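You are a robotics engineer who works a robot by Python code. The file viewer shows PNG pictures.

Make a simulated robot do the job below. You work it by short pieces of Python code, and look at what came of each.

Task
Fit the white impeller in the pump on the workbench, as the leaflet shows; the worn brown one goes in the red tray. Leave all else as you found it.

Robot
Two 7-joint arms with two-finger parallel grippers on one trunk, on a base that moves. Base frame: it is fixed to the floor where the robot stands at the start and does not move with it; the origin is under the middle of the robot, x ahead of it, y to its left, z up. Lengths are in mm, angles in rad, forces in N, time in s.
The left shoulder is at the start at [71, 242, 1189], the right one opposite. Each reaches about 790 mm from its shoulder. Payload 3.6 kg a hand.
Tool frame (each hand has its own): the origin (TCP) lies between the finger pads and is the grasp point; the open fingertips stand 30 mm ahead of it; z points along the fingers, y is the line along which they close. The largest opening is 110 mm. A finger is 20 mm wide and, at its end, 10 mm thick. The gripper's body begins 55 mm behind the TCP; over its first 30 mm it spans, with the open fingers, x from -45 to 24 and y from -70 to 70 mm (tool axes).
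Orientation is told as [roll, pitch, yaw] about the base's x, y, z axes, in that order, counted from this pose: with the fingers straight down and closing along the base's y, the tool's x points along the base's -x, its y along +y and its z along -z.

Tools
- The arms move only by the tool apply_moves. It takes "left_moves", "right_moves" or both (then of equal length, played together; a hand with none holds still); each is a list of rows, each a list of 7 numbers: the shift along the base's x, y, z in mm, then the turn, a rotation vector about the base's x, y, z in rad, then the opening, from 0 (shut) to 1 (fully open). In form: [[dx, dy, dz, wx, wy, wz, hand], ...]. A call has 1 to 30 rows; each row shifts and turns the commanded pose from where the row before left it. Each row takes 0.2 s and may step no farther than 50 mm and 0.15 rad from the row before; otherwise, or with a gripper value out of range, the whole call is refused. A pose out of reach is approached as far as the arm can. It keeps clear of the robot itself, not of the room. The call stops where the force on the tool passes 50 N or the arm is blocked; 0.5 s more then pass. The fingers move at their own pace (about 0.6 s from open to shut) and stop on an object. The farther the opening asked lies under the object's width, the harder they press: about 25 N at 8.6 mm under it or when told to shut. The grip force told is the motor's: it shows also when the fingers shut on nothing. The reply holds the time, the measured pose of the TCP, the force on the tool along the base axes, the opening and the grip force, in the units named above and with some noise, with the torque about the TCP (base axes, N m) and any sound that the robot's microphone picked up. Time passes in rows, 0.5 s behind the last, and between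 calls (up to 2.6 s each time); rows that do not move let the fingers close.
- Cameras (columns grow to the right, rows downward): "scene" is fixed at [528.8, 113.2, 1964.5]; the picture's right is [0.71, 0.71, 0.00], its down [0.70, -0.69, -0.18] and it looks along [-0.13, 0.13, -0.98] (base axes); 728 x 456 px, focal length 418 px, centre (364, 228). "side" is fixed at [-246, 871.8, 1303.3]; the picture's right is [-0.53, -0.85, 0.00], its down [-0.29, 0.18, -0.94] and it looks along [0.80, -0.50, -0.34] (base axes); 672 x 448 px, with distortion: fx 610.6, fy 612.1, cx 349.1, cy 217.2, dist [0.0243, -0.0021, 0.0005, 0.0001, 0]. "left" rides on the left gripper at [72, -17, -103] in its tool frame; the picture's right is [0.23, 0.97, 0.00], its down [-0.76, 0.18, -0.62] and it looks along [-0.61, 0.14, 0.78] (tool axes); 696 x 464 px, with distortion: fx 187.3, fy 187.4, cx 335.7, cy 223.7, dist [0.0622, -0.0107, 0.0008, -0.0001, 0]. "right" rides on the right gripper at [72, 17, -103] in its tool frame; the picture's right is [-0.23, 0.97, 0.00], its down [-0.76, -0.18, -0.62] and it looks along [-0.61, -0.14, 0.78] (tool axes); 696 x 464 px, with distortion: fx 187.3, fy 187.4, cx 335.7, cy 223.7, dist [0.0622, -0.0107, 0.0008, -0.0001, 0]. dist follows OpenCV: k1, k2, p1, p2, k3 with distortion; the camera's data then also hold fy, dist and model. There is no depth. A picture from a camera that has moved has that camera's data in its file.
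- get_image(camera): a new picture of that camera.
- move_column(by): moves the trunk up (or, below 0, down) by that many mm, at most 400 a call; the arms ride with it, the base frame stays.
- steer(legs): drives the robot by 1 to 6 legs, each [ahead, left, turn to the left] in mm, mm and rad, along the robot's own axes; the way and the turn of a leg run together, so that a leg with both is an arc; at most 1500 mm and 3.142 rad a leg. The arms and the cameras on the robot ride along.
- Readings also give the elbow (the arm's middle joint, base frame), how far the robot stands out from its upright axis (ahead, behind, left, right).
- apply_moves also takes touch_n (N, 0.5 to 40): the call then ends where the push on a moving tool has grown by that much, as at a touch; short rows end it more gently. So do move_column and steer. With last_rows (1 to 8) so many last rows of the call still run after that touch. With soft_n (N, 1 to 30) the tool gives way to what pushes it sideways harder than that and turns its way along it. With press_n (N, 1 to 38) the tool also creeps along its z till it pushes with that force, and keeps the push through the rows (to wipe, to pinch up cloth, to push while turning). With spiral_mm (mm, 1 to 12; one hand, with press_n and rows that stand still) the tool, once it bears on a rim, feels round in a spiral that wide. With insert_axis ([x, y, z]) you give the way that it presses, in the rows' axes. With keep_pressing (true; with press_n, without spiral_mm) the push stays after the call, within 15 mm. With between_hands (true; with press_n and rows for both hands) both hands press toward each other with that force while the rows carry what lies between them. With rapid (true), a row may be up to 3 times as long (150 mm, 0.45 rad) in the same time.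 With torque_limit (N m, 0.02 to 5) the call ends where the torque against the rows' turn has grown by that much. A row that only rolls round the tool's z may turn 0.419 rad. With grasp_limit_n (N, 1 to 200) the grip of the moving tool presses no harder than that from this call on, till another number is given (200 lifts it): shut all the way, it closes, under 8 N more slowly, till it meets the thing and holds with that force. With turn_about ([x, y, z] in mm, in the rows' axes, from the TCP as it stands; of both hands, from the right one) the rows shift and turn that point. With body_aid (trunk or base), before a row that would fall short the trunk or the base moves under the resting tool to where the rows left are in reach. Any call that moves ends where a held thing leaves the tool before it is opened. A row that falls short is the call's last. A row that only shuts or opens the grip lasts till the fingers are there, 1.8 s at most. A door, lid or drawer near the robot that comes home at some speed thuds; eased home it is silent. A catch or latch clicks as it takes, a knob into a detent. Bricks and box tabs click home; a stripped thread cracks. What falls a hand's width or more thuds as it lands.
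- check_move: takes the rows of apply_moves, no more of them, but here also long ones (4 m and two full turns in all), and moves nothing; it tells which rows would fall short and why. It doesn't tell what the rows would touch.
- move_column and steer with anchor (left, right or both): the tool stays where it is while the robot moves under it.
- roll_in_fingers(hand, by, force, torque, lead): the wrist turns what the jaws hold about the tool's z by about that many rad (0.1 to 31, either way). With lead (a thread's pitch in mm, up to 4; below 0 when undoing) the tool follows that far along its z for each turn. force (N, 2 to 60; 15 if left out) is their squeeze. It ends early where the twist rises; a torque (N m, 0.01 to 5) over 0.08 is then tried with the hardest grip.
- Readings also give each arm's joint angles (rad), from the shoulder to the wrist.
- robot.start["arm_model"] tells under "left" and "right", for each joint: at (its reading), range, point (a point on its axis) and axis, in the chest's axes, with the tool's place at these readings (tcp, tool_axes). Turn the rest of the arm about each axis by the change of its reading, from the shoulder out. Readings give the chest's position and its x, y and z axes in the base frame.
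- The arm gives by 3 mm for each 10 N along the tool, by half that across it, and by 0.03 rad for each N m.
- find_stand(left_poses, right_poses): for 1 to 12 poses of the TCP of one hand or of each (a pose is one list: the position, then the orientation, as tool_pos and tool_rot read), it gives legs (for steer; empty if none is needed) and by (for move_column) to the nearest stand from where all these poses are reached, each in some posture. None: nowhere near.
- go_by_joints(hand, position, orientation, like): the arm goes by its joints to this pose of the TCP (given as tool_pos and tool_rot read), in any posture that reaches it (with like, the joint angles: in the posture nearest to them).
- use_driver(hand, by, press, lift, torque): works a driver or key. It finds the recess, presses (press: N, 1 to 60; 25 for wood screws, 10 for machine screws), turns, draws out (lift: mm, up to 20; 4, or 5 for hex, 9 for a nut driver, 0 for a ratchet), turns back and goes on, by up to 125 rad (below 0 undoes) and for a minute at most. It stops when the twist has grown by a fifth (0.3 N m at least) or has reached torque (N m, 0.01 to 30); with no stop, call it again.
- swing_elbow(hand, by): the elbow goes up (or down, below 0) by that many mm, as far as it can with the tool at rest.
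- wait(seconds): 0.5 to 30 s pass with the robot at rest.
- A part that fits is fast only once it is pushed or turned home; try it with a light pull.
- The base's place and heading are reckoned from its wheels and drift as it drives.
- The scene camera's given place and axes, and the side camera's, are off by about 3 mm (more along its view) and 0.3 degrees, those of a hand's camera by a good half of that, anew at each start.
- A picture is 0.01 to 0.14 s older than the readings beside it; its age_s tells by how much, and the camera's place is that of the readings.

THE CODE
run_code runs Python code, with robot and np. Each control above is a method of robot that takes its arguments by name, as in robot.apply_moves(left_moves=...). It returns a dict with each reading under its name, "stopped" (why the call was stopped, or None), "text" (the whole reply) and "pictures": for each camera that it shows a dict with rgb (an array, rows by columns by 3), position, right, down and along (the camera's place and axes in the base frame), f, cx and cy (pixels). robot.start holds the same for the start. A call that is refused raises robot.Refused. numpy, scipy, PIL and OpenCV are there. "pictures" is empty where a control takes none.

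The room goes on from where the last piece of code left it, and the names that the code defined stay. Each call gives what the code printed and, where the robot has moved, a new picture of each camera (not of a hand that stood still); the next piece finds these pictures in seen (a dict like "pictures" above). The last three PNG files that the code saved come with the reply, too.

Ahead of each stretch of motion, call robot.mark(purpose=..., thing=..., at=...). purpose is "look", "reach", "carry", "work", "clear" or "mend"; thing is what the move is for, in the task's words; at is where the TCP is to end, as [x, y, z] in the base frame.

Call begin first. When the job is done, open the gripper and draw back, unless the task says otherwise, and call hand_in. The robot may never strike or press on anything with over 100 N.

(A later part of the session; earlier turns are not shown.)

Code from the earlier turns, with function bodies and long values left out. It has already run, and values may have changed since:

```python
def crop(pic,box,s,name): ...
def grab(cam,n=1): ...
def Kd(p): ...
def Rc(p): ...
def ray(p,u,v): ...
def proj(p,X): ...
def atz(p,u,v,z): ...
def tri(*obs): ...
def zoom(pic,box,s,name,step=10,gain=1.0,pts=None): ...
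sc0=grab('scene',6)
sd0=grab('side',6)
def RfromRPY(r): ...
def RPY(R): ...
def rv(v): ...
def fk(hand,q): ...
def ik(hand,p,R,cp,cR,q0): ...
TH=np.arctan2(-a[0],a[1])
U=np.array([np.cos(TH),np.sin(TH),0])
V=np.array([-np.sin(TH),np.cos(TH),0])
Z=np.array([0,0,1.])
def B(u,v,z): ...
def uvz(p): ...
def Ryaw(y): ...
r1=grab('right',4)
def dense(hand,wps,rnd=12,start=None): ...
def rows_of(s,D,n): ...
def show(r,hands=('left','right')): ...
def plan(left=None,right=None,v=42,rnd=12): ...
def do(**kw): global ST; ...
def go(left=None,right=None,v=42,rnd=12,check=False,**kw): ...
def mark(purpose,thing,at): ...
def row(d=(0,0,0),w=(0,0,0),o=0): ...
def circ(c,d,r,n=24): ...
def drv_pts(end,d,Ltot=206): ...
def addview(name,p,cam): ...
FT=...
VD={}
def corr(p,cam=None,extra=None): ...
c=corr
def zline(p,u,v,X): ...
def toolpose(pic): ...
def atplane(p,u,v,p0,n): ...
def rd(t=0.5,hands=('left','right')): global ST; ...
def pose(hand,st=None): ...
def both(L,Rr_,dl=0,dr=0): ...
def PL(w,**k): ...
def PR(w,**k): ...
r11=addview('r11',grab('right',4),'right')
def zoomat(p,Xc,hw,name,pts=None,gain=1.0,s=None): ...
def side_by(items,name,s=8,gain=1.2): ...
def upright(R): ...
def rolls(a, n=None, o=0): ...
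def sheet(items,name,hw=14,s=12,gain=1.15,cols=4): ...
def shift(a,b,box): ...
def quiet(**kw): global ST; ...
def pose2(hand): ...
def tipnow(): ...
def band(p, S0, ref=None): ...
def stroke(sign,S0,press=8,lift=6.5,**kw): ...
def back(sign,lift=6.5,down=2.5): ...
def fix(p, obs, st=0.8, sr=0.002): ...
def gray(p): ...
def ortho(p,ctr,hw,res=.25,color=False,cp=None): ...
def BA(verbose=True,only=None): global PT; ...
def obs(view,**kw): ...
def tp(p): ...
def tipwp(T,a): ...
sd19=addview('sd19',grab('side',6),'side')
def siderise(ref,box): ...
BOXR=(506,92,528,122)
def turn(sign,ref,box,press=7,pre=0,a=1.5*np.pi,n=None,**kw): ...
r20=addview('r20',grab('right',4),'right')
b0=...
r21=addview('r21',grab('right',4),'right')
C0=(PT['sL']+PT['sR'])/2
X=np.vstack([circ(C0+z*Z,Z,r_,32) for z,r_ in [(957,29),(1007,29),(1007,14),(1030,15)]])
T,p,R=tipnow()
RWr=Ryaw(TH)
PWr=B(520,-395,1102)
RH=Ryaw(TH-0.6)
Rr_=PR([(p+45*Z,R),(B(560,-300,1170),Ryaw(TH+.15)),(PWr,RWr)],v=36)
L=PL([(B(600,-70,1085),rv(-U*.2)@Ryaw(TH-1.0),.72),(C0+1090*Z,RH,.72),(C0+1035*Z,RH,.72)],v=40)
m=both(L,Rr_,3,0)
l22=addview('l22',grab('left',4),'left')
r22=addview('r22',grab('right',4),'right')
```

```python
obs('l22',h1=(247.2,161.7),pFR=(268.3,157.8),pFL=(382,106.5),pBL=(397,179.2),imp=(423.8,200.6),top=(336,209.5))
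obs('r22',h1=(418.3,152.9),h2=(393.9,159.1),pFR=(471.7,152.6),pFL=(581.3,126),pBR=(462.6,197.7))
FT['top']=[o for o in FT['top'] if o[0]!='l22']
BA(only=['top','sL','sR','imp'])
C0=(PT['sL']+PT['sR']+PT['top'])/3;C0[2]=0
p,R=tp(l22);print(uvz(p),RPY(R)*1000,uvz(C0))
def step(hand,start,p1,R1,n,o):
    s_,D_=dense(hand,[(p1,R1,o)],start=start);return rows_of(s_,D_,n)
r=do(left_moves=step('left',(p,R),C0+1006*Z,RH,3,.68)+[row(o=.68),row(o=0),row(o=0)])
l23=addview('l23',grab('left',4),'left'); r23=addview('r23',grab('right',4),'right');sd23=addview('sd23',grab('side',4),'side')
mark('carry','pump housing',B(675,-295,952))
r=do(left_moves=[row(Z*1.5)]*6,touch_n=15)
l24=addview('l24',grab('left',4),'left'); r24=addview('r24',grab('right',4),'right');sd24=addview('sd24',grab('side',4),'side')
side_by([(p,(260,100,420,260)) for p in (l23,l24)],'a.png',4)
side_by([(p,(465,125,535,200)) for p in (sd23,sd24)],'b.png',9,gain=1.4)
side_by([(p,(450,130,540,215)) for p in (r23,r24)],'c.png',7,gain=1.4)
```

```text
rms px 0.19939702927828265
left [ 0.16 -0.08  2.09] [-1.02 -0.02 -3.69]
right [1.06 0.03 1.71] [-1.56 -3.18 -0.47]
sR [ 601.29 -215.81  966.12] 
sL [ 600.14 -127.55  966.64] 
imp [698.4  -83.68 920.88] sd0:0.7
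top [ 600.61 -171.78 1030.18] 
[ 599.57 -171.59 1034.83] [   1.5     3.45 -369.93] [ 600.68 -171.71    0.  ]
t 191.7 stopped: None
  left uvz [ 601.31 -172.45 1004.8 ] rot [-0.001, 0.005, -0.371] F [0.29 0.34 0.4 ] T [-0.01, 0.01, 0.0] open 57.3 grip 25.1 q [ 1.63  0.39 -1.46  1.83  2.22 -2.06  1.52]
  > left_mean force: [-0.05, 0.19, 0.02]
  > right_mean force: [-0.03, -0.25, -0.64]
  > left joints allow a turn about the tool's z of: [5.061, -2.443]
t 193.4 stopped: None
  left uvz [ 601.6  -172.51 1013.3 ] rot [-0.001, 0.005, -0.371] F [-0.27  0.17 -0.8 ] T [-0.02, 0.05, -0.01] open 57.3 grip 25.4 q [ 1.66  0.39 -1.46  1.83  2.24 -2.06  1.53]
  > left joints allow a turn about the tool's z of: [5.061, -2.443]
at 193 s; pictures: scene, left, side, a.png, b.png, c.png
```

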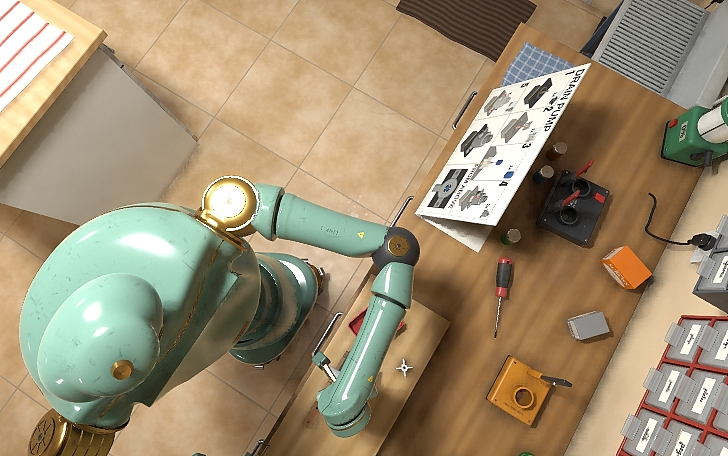

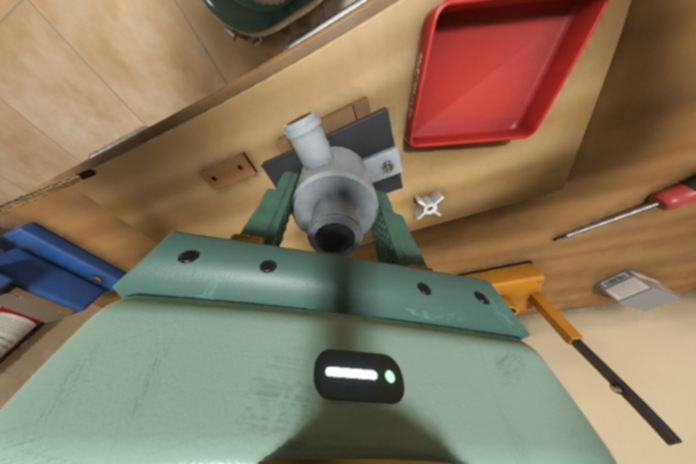

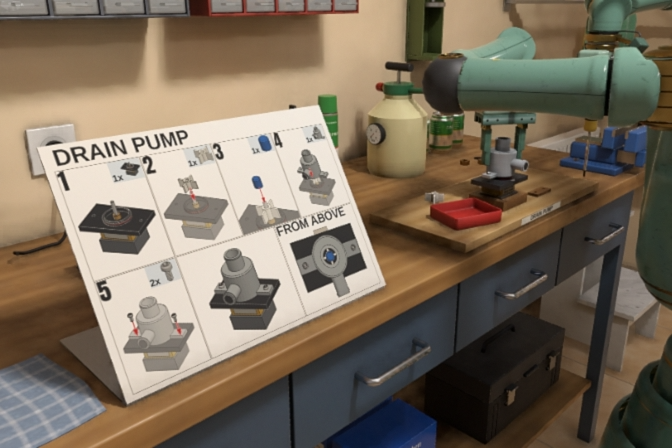

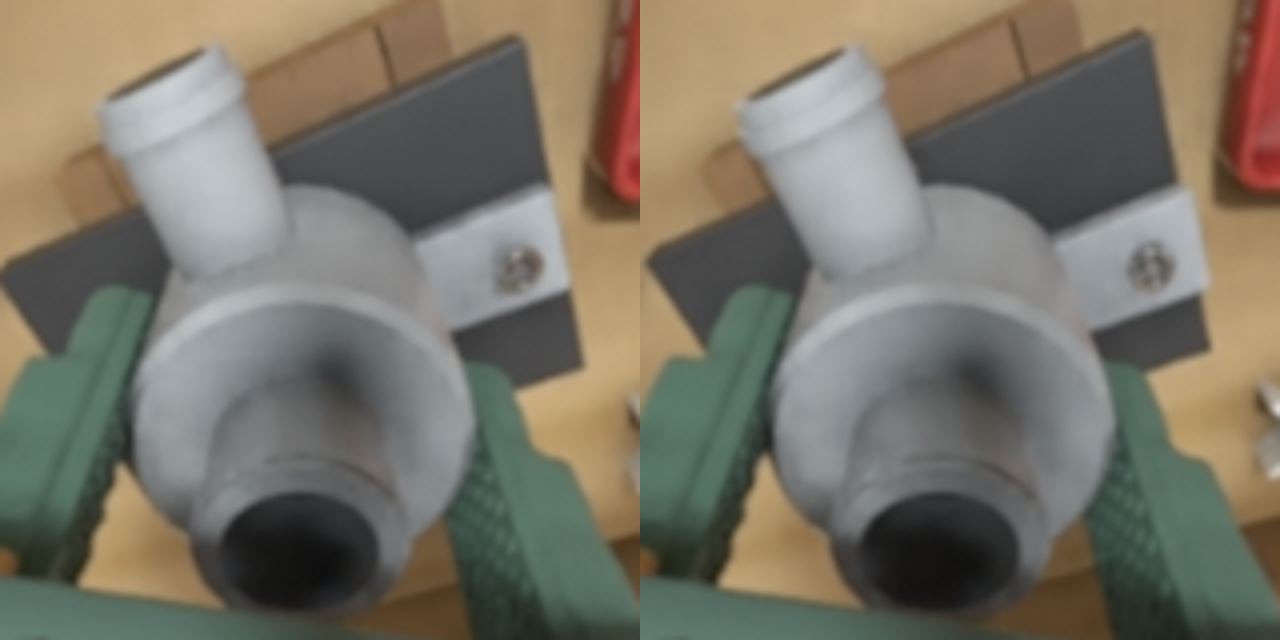

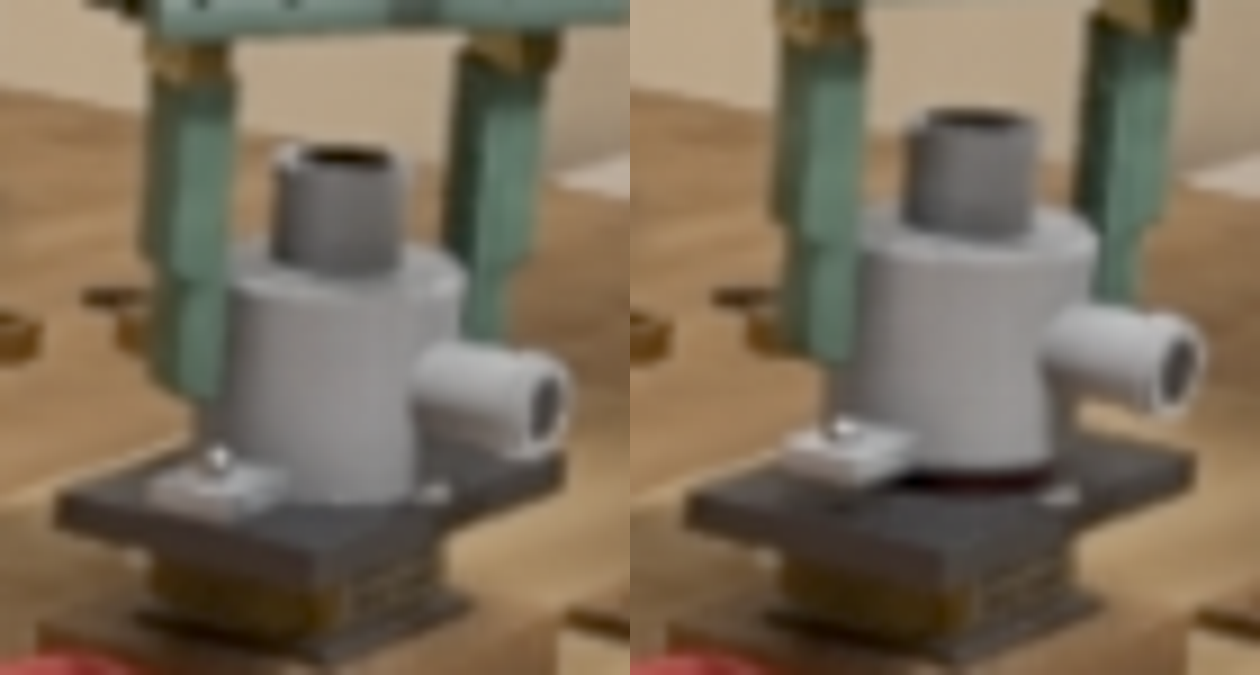

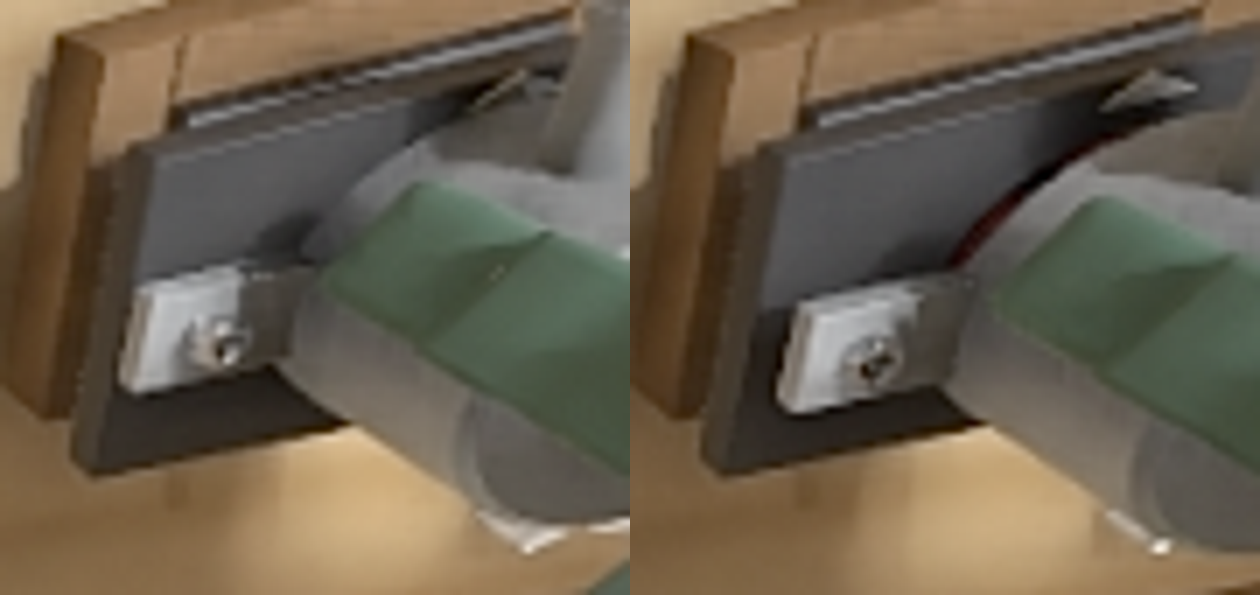

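```python
p,R=pose2('left');PHp=B(675,-295,951)
r=do(left_moves=[row(Z*8),row(Z*14),row(Z*18)]+rows_of(*dense('left',[(p+62*Z,R),(PHp+100*Z,R),(PHp+8*Z,R)],start=(p+40*Z,R),rnd=10),11))
r=do(left_moves=[row(-Z*2.5)]*6,touch_n=4)
l25=addview('l25',grab('left',4),'left'); r25=addview('r25',grab('right',5),'right');sd25=addview('sd25',grab('side',5),'side');sc25=addview('sc25',grab('scene',4),'scene')
zoom(r25,(380,110,590,260),6,'a.png',gain=1.3)
zoom(sd25,(465,135,535,210),11,'b.png',gain=1.5)
```

```text
t 196.6 stopped: None
  left uvz [ 674.18 -293.58  959.2 ] rot [0.003, 0.0, -0.372] F [ 0.56 -0.23 -1.3 ] T [-0.01, -0.02, 0.01] open 57.4 grip 24.5 q [ 1.54 -0.08 -1.45  1.13  2.01 -1.99  1.24]
  > left joints allow a turn about the tool's z of: [4.363, -2.269]
t 198.4 stopped: stopped in row 6 (left hand): the force on the tool changed by as much as was asked; the commanded pose now lies on the row's line, as far along as the tool got
  left uvz [ 675.12 -293.5   949.6 ] rot [0.003, 0.0, -0.372] F [-0.31 -0.03 -0.7 ] T [-0.02, -0.02, 0.0] open 57.4 grip 25.0 q [ 1.52 -0.08 -1.45  1.12  1.98 -1.97  1.23]
  > left joints allow a turn about the tool's z of: [4.363, -2.269]
  > stopped in row 6 (left hand): the force on the tool changed by as much as was asked; the commanded pose now lies on the row's line, as far along as the tool got
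at 198 s; pictures: scene, left, side, a.png, b.png
```

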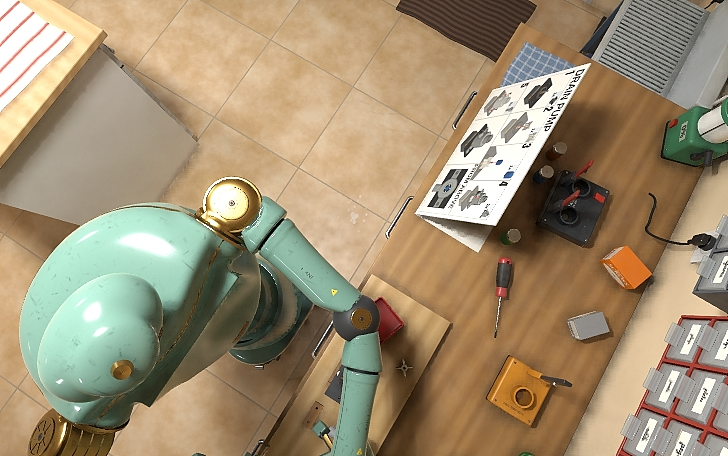

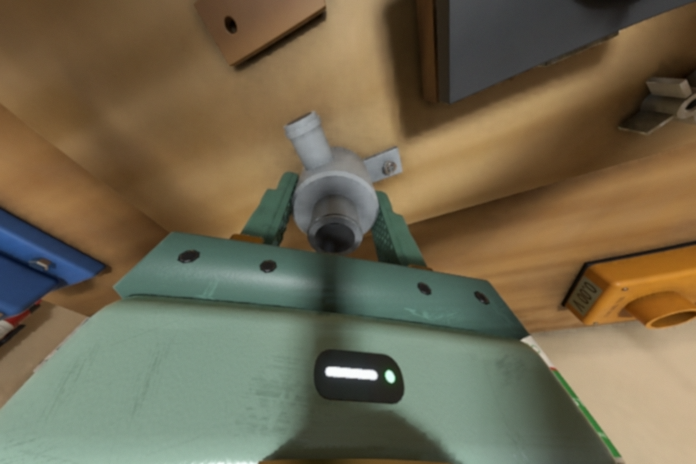

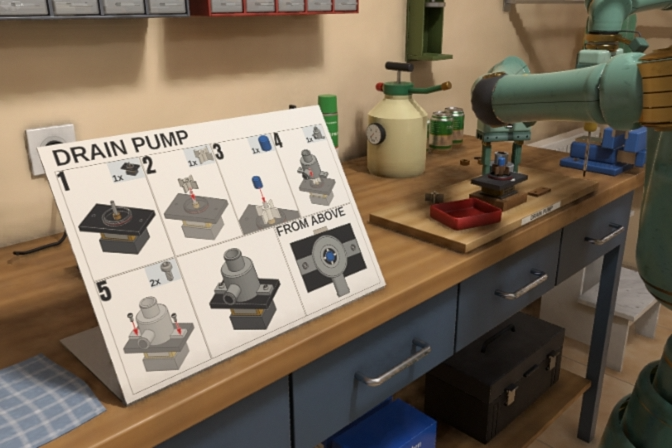

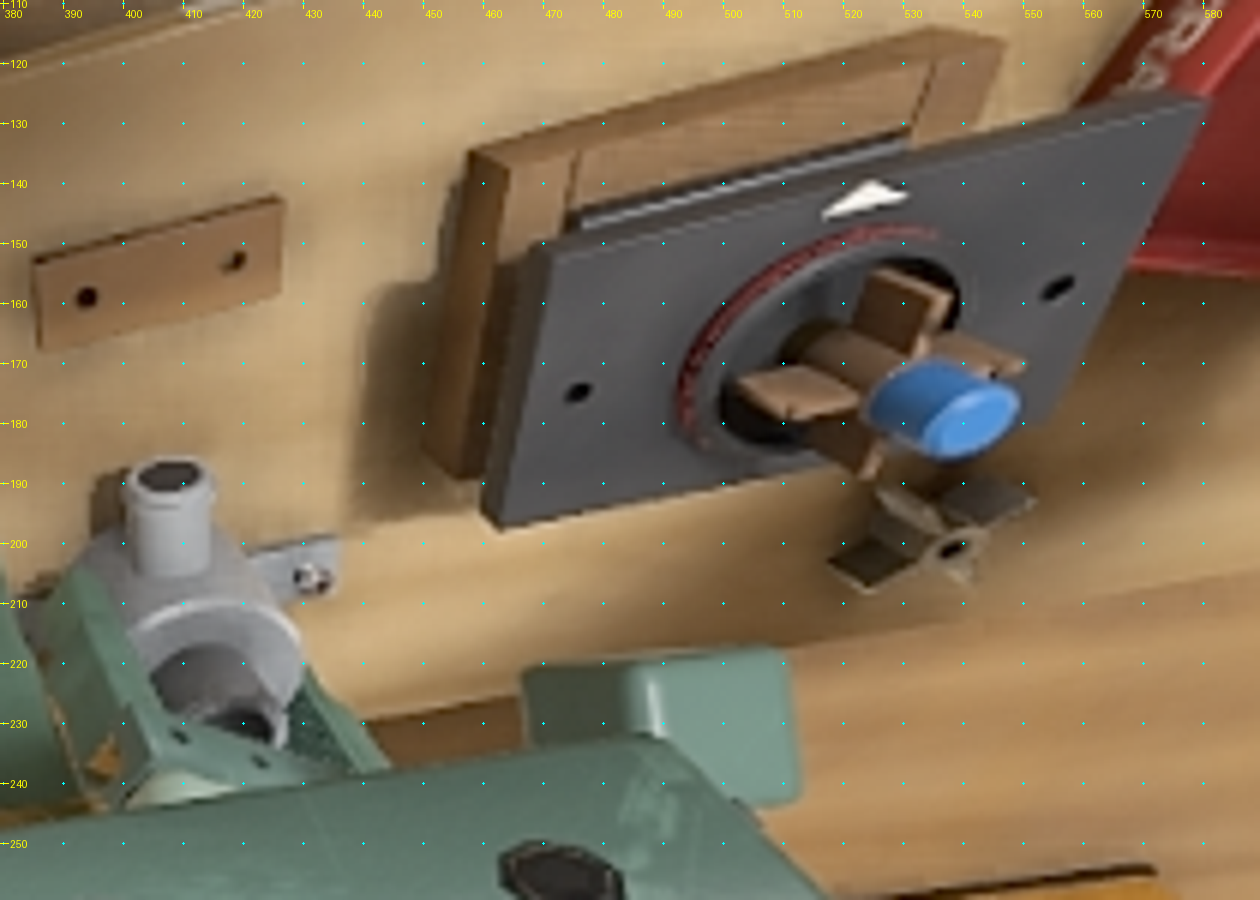

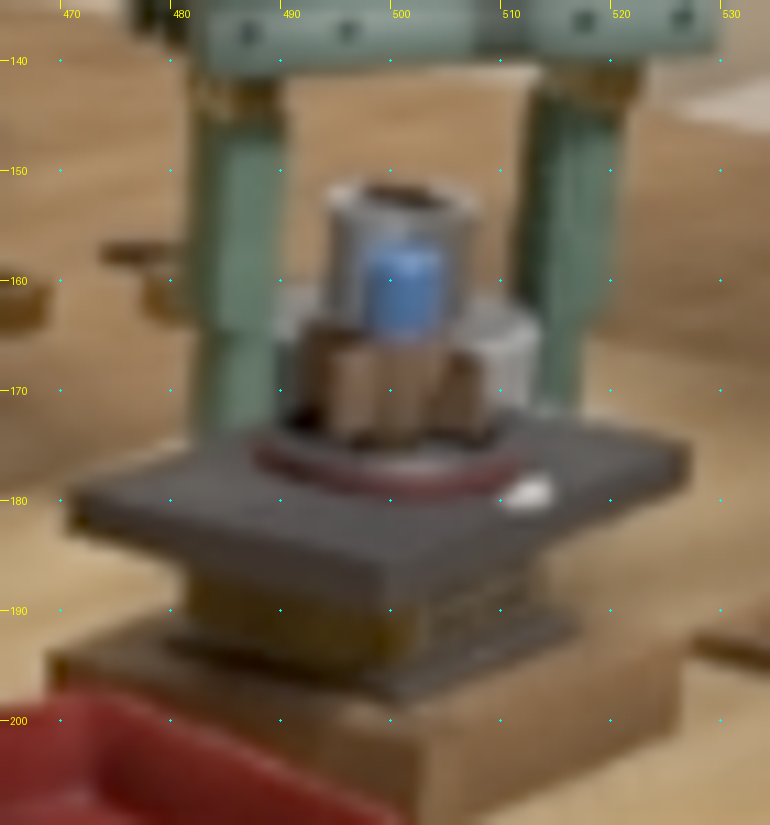

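```python
HP=pose2('left')
obs('r25',h1=(418.3,152.9),h2=(393.9,159.1),pFR=(471.7,152.6),pFL=(581.3,126),pBR=(462.6,197.7),imp=(538,201))
print(shift(r22,r25,(385,140,430,170)))
BA(False)
print('cap top',uvz(zline(c(r25),541.3,179.1,C0)),uvz(zline(c(sd25,extra=VD['sd0']),501.5,157.3,C0)))
print('cap bottom',uvz(zline(c(sd25,extra=VD['sd0']),501,164.8,C0)))
HL=atz(c(r25),555.6,157.3,956.9);HR=atz(c(r25),475.8,174.7,956.8);print('holes',uvz(HL),uvz(HR))
for px in [(537,158.8),(550,170.3),(524,188.8),(510.5,178)]:
    X=uvz(atz(c(r25),*px,981)-C0);print(X,np.degrees(np.arctan2(X[1],X[0])),np.hypot(*X[:2]))
for px in [(386,64.3),(407,61.7),(403,89),(383.5,91.3)]:
    X=uvz(atz(c(r11),*px,919)-PT['imp']);print('white',X,np.degrees(np.arctan2(X[1],X[0])),np.hypot(*X[:2]))
def imp_pts(ctr,ang,z0,z1,zh,rv_=21.5,rh=8):
    P_=[circ(ctr+zh*Z,Z,rh,16)]
    for k in range(4):
        a=np.radians(ang+90*k);d=np.cos(a)*U+np.sin(a)*V;P_.append(np.array([ctr+rv_*d+z0*Z,ctr+rv_*d+z1*Z,ctr+14*d+z1*Z]))
    return np.vstack(P_)
W0=PT['imp'].copy();W0[2]=0
X=np.vstack([circ(C0+z*Z,Z,r_,20) for z,r_ in [(999,7.5),(983,7.5),(963,24),(963,21)]])
zoom(r25,(485,140,560,215),13,'a.png',pts=proj(c(r25),np.vstack([X,imp_pts(W0,35,902,918,920.9)])),gain=1.3)
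zoomat(l22,PT['imp'],24,'b.png',imp_pts(W0,35,902,918,920.9))
```

```text
[0.13 0.2 ]
cap top [ 600.18 -171.35  996.28] [ 599.38 -172.48  998.6 ]
cap bottom [ 599.1  -172.65  982.87]
holes [ 599.96 -127.7   956.9 ] [ 600.97 -215.62  956.8 ]
[-18.55   0.82 981.  ] 177.4660570079422 18.56511124394727
[  0.44  20.44 981.  ] 88.76403739816915 20.443961125057083
[ 20.4    1.12 981.  ] 3.1294489215540144 20.427419401462096
[  0.19 -19.37 981.  ] -89.44029458331391 19.371606267620177
white [-11.08  16.25  -1.77] 124.29305716933693 19.66411040695951
white [15.85 12.13 -1.77] 37.42396738028246 19.952404645330063
white [ 11.12 -15.76  -1.77] -54.79176893543403 19.286557841902816
white [-15.85 -11.7   -1.77] -143.5824839951906 19.700698300194105
at 198 s; pictures: a.png, b.png
```

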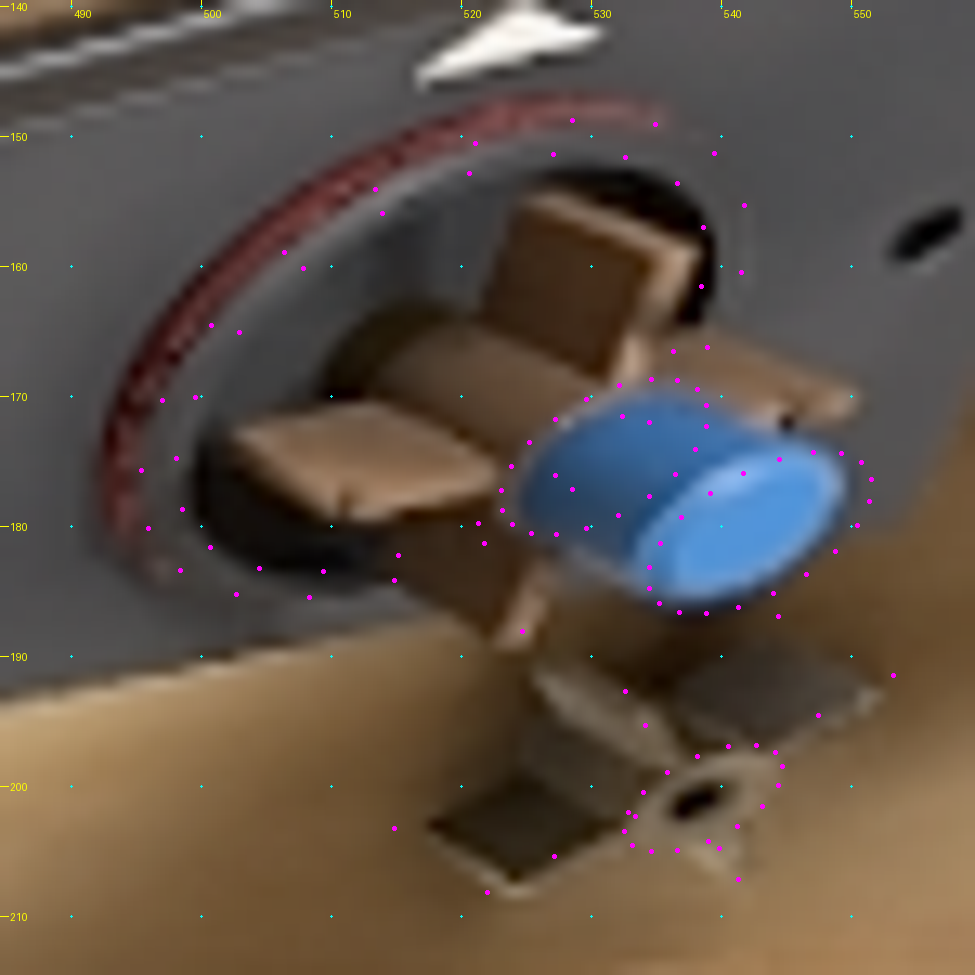

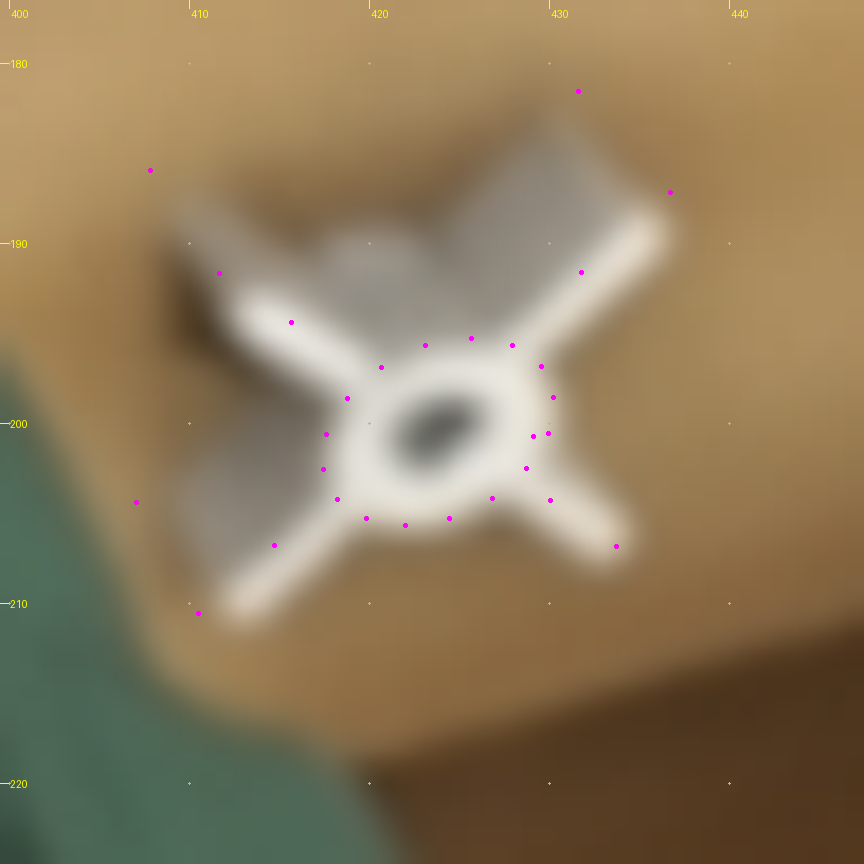

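```python
PT['HL']=HL;PT['HR']=HR
RC=Ryaw(TH-np.pi/4)
mark('clear','pump housing',HP[0]+70*Z)
r=quiet(left_moves=[row(o=.68)])
p,R=pose2('left')
mark('reach','blue cap',C0+1013*Z)
rows=rows_of(*dense('left',[(p+75*Z,R,.68),(B(650,-255,1058),R,.6),(C0+1058*Z,RC,.32),(C0+1028*Z,RC,.3)],start=(p,R),rnd=10),10)
r=do(left_moves=rows)
l26=addview('l26',grab('left',5),'left'); r26=addview('r26',grab('right',4),'right')
sheet([(l26,k) for k in ('h1','h2','pFR','pFL','pBL','imp','HL','HR')],'a.png',hw=12,s=13)
zoom(l26,(290,135,385,215),10,'b.png',gain=1.3,pts=proj(c(l26),np.vstack([circ(C0+997*Z,Z,7,16),imp_pts(C0,0,965,981,982,19.5)[16:]])))
```

```text
t 201.5 stopped: None
  left uvz [ 599.52 -173.05 1028.5 ] rot [0.0, 0.0, -0.559] F [0.36 0.22 0.5 ] T [0.01, -0.02, 0.0] open 34.1 grip 0.1 q [ 1.66  0.39 -1.42  1.84  2.28 -2.12  1.38]
  > left joints allow a turn about the tool's z of: [4.887, -2.618]
at 201 s; pictures: scene, left, side, a.png, b.png
```

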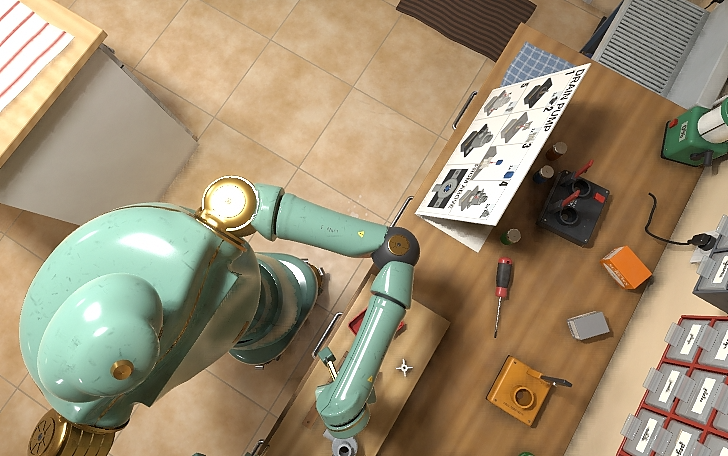

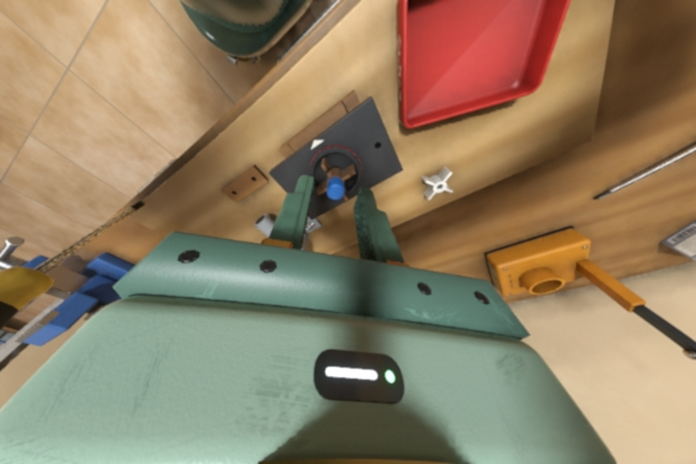

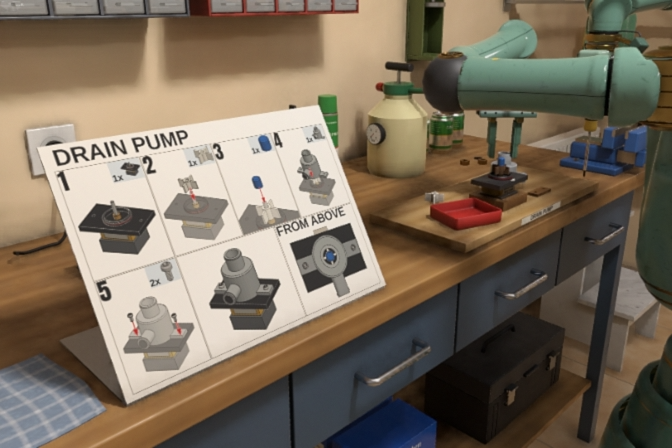

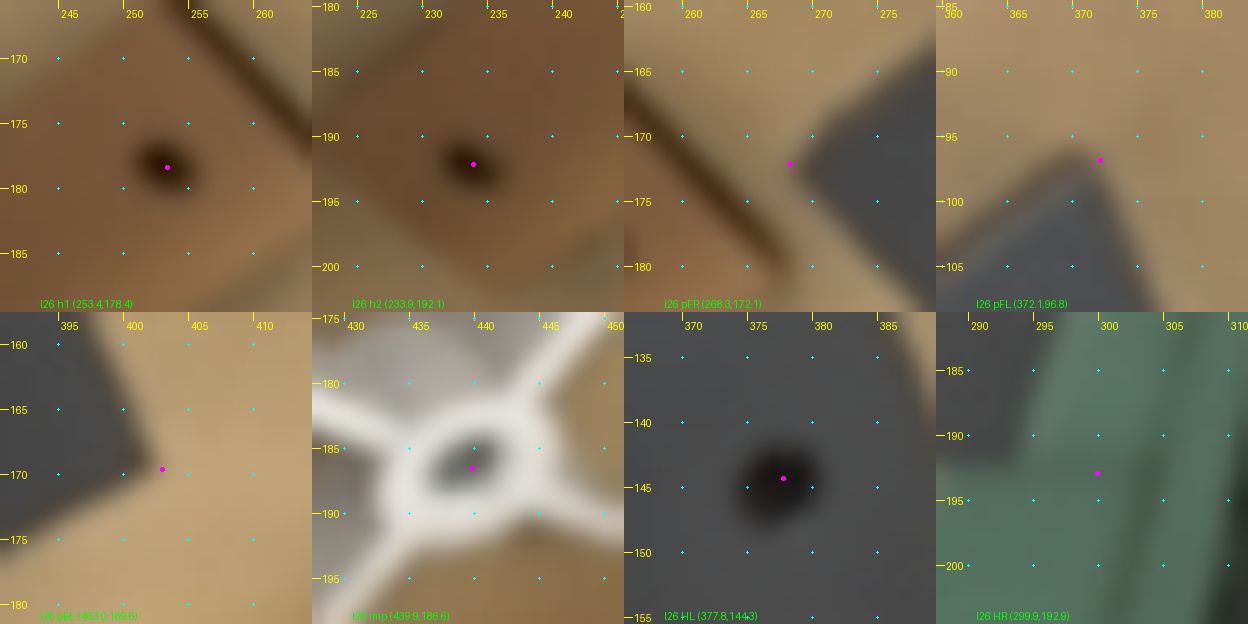

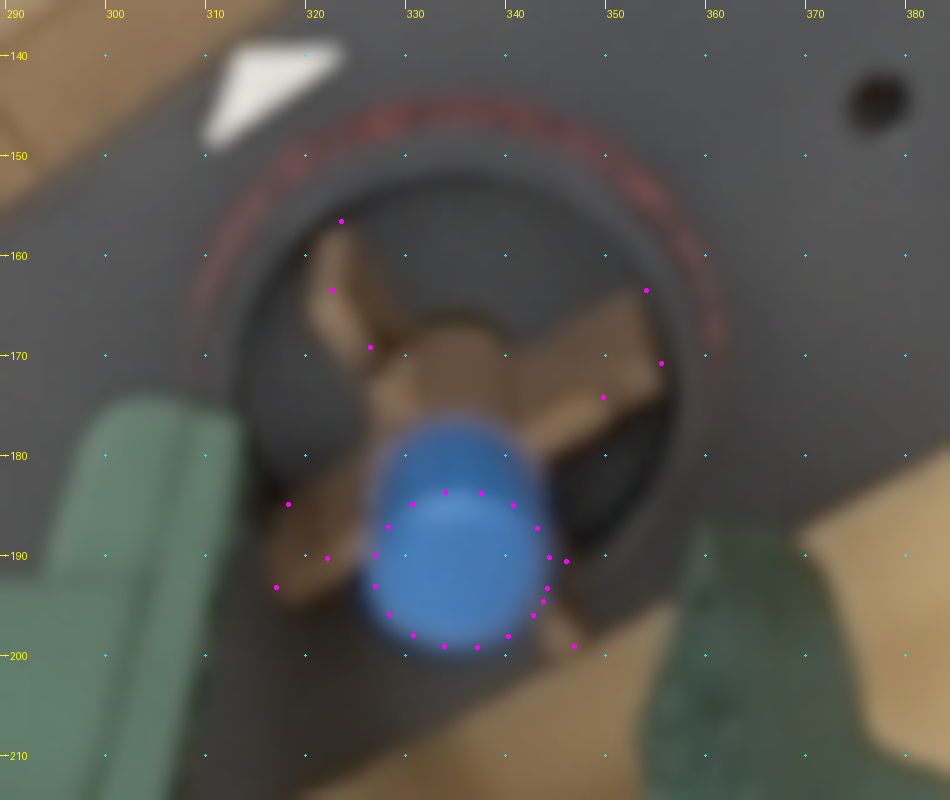

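```python
obs('l26',h1=(253.2,178.4),h2=(233.8,192.3),pFR=(268.5,172.6),pFL=(371.3,96.8),pBL=(402.8,170),imp=(439.2,186.1),HL=(377.4,144.8))
obs('r25',HL=(555.6,157.3))
BA(False);PT['HR']=HR
C0=(PT['sL']+PT['sR']+PT['top'])/3;C0[2]=0
p,R=tp(l26);print(uvz(p),RPY(R)*1000,uvz(C0),uvz(PT['HL']),'cap',uvz(tri((c(l26),335,191.7),(c(r25),541.3,179.1))[0]))
r=do(left_moves=step('left',(p,R),C0+1013*Z,RC,2,.26)+[row(o=.26),row(o=0),row(o=0)])
l27=addview('l27',grab('left',5),'left'); r27=addview('r27',grab('right',4),'right');sd27=addview('sd27',grab('side',4),'side')
CAPP=pose2('left')
mark('work','blue cap',C0+1030*Z)
r=do(left_moves=[row(Z*2)]*8,touch_n=14)
l28=addview('l28',grab('left',5),'left'); r28=addview('r28',grab('right',4),'right');sd28=addview('sd28',grab('side',4),'side')
side_by([(p,(290,130,385,230)) for p in (l27,l28)],'a.png',6)
side_by([(p,(465,130,535,215)) for p in (sd27,sd28)],'b.png',8,gain=1.5)
```

```text
[ 600.15 -171.59 1027.82] [   0.61   -0.81 -557.61] [ 600.71 -171.74    0.  ] [ 600.11 -127.78  957.03] cap [ 600.14 -171.87  996.87]
t 203.1 stopped: None
  left uvz [ 599.32 -172.6  1013.4 ] rot [0.001, 0.0, -0.552] F [ 1.54 -0.87  1.2 ] T [0.01, -0.08, 0.01] open 13.0 grip 25.2 q [ 1.62  0.39 -1.42  1.84  2.24 -2.1   1.37]
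  > left_mean force: [1.02, -0.27, 0.83]
  > right_mean force: [-0.35, -0.1, -0.77]
  > left joints allow a turn about the tool's z of: [4.887, -2.618]
t 205.0 stopped: None
  left uvz [ 600.69 -173.33 1029.8 ] rot [-0.001, 0.0, -0.55] F [ 0.34  0.13 -0.4 ] T [-0.01, -0.03, 0.01] open 13.0 grip 24.6 q [ 1.67  0.39 -1.43  1.83  2.29 -2.11  1.38]
  > left joints allow a turn about the tool's z of: [4.887, -2.618]
  > heard: pop
at 205 s; pictures: scene, left, side, a.png, b.png
```

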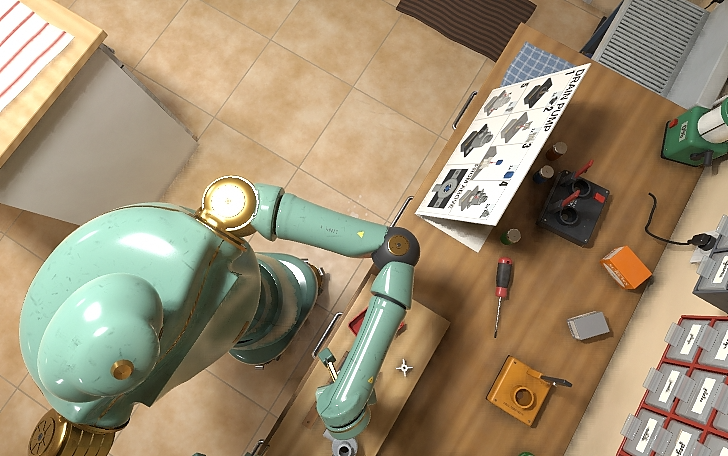

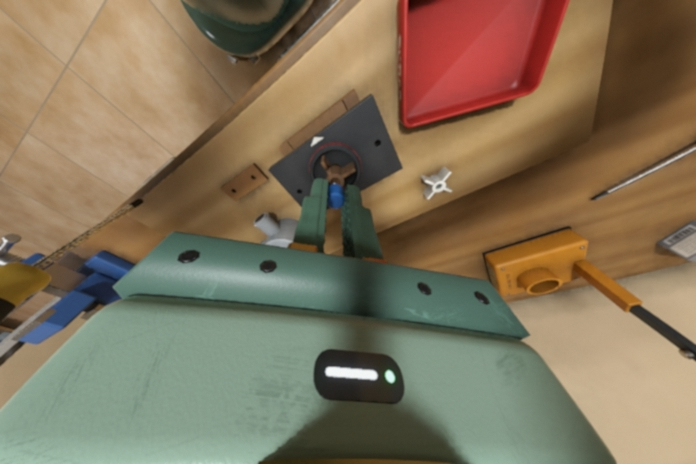

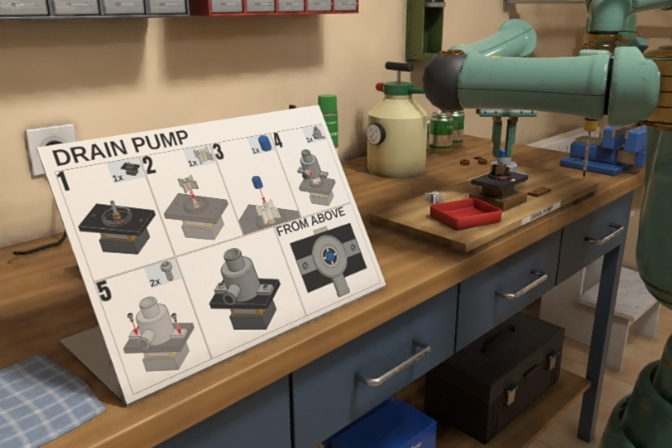

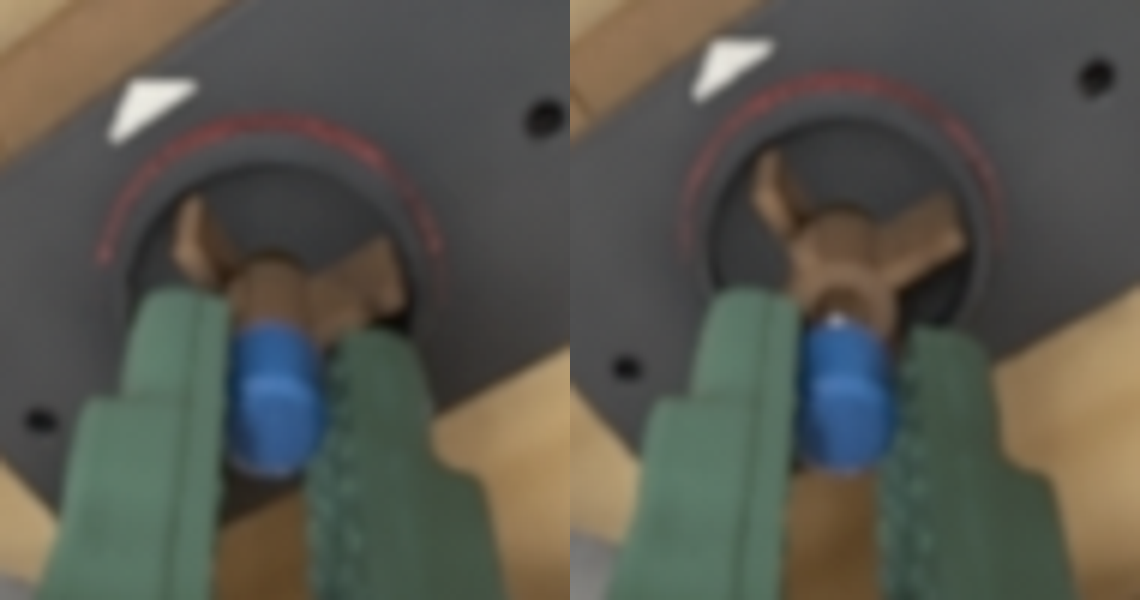

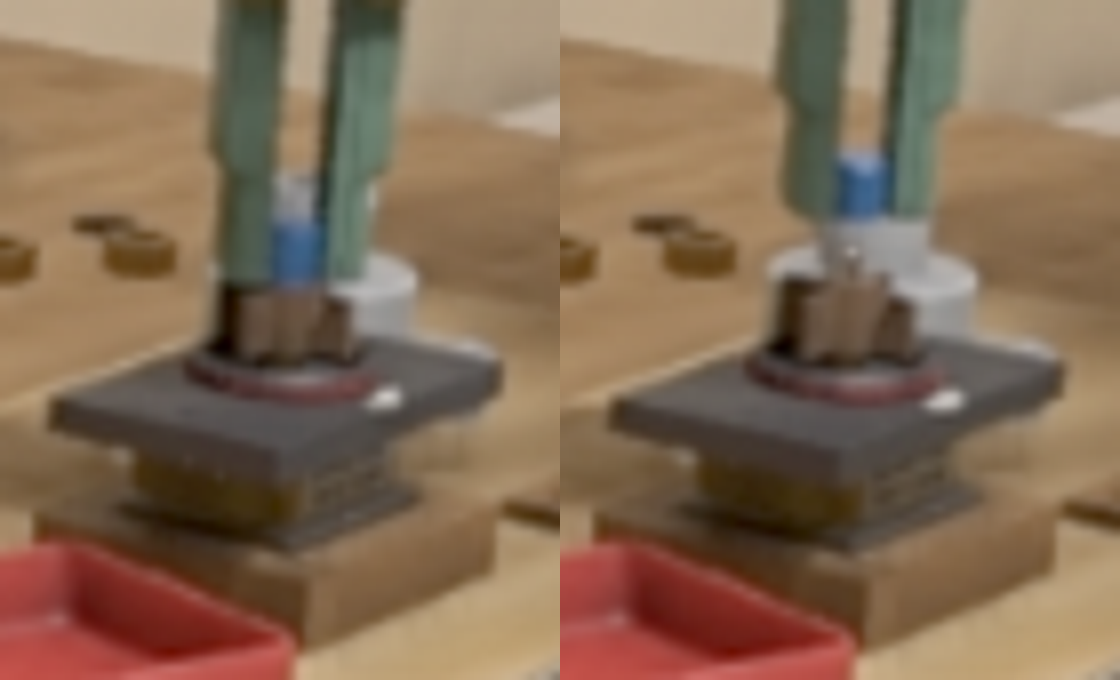

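```python
p,R=pose2('left');PCp=B(700,-168,932.7)
mark('carry','blue cap',PCp)
r=quiet(left_moves=rows_of(*dense('left',[(p+B(10,0,8),R),(PCp+B(-10,0,95),R),(PCp+50*Z,R),(PCp+6*Z,R)],start=(p,R),rnd=10),8))
r=do(left_moves=[row(-Z*2)]*6,touch_n=3)
CP=pose2('left'); l29=addview('l29',grab('left',4),'left')
if r['stopped']:
    mark('clear','blue cap',CP[0]+60*Z)
    r=quiet(left_moves=[row(o=.26)])
    l30=addview('l30',grab('left',4),'left')
    p,R=CP
    mark('reach','brown impeller',C0+997*Z)
    r=do(left_moves=rows_of(*dense('left',[(p+50*Z,R,.26),(p+B(-12,0,105),RC,.35),(C0+B(10,0,1042),RC,.44),(C0+1016*Z,RC,.44)],start=(p,R),rnd=10),8))
    l31=addview('l31',grab('left',5),'left'); r31=addview('r31',grab('right',5),'right')
    sheet([(l31,k) for k in ('h1','h2','pFR','pFL','pBL','imp','HL')],'a.png',hw=12,s=13)
    zoom(l31,(290,135,385,220),10,'b.png',gain=1.4,pts=proj(c(l31),np.vstack([[C0+991*Z],imp_pts(C0,0,965,981,982,19.5)[16:]])))
    zoom(r31,(485,140,560,215),11,'c.png',gain=1.4)
```

```text
t 208.7 stopped: stopped in row 6 (left hand): the force on the tool changed by as much as was asked; the commanded pose now lies on the row's line, as far along as the tool got
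  left uvz [ 700.21 -168.11  930.9 ] rot [-0.001, 0.003, -0.551] F [0.09 0.39 0.  ] T [0.03, -0.04, 0.03] open 13.0 grip 24.9 q [ 1.41  0.26 -1.32  1.35  1.93 -2.05  0.95]
  > left joints allow a turn about the tool's z of: [4.189, -2.618]
  > stopped in row 6 (left hand): the force on the tool changed by as much as was asked; the commanded pose now lies on the row's line, as far along as the tool got
t 211.3 stopped: None
  left uvz [ 601.13 -171.48 1016.1 ] rot [-0.002, 0.005, -0.558] F [ 0.23 -0.77  0.  ] T [0.0, 0.02, -0.01] open 47.4 grip 0.1 q [ 1.63  0.39 -1.42  1.83  2.25 -2.11  1.37]
  > left joints allow a turn about the tool's z of: [4.887, -2.618]
at 211 s; pictures: scene, left, side, a.png, b.png, c.png
```

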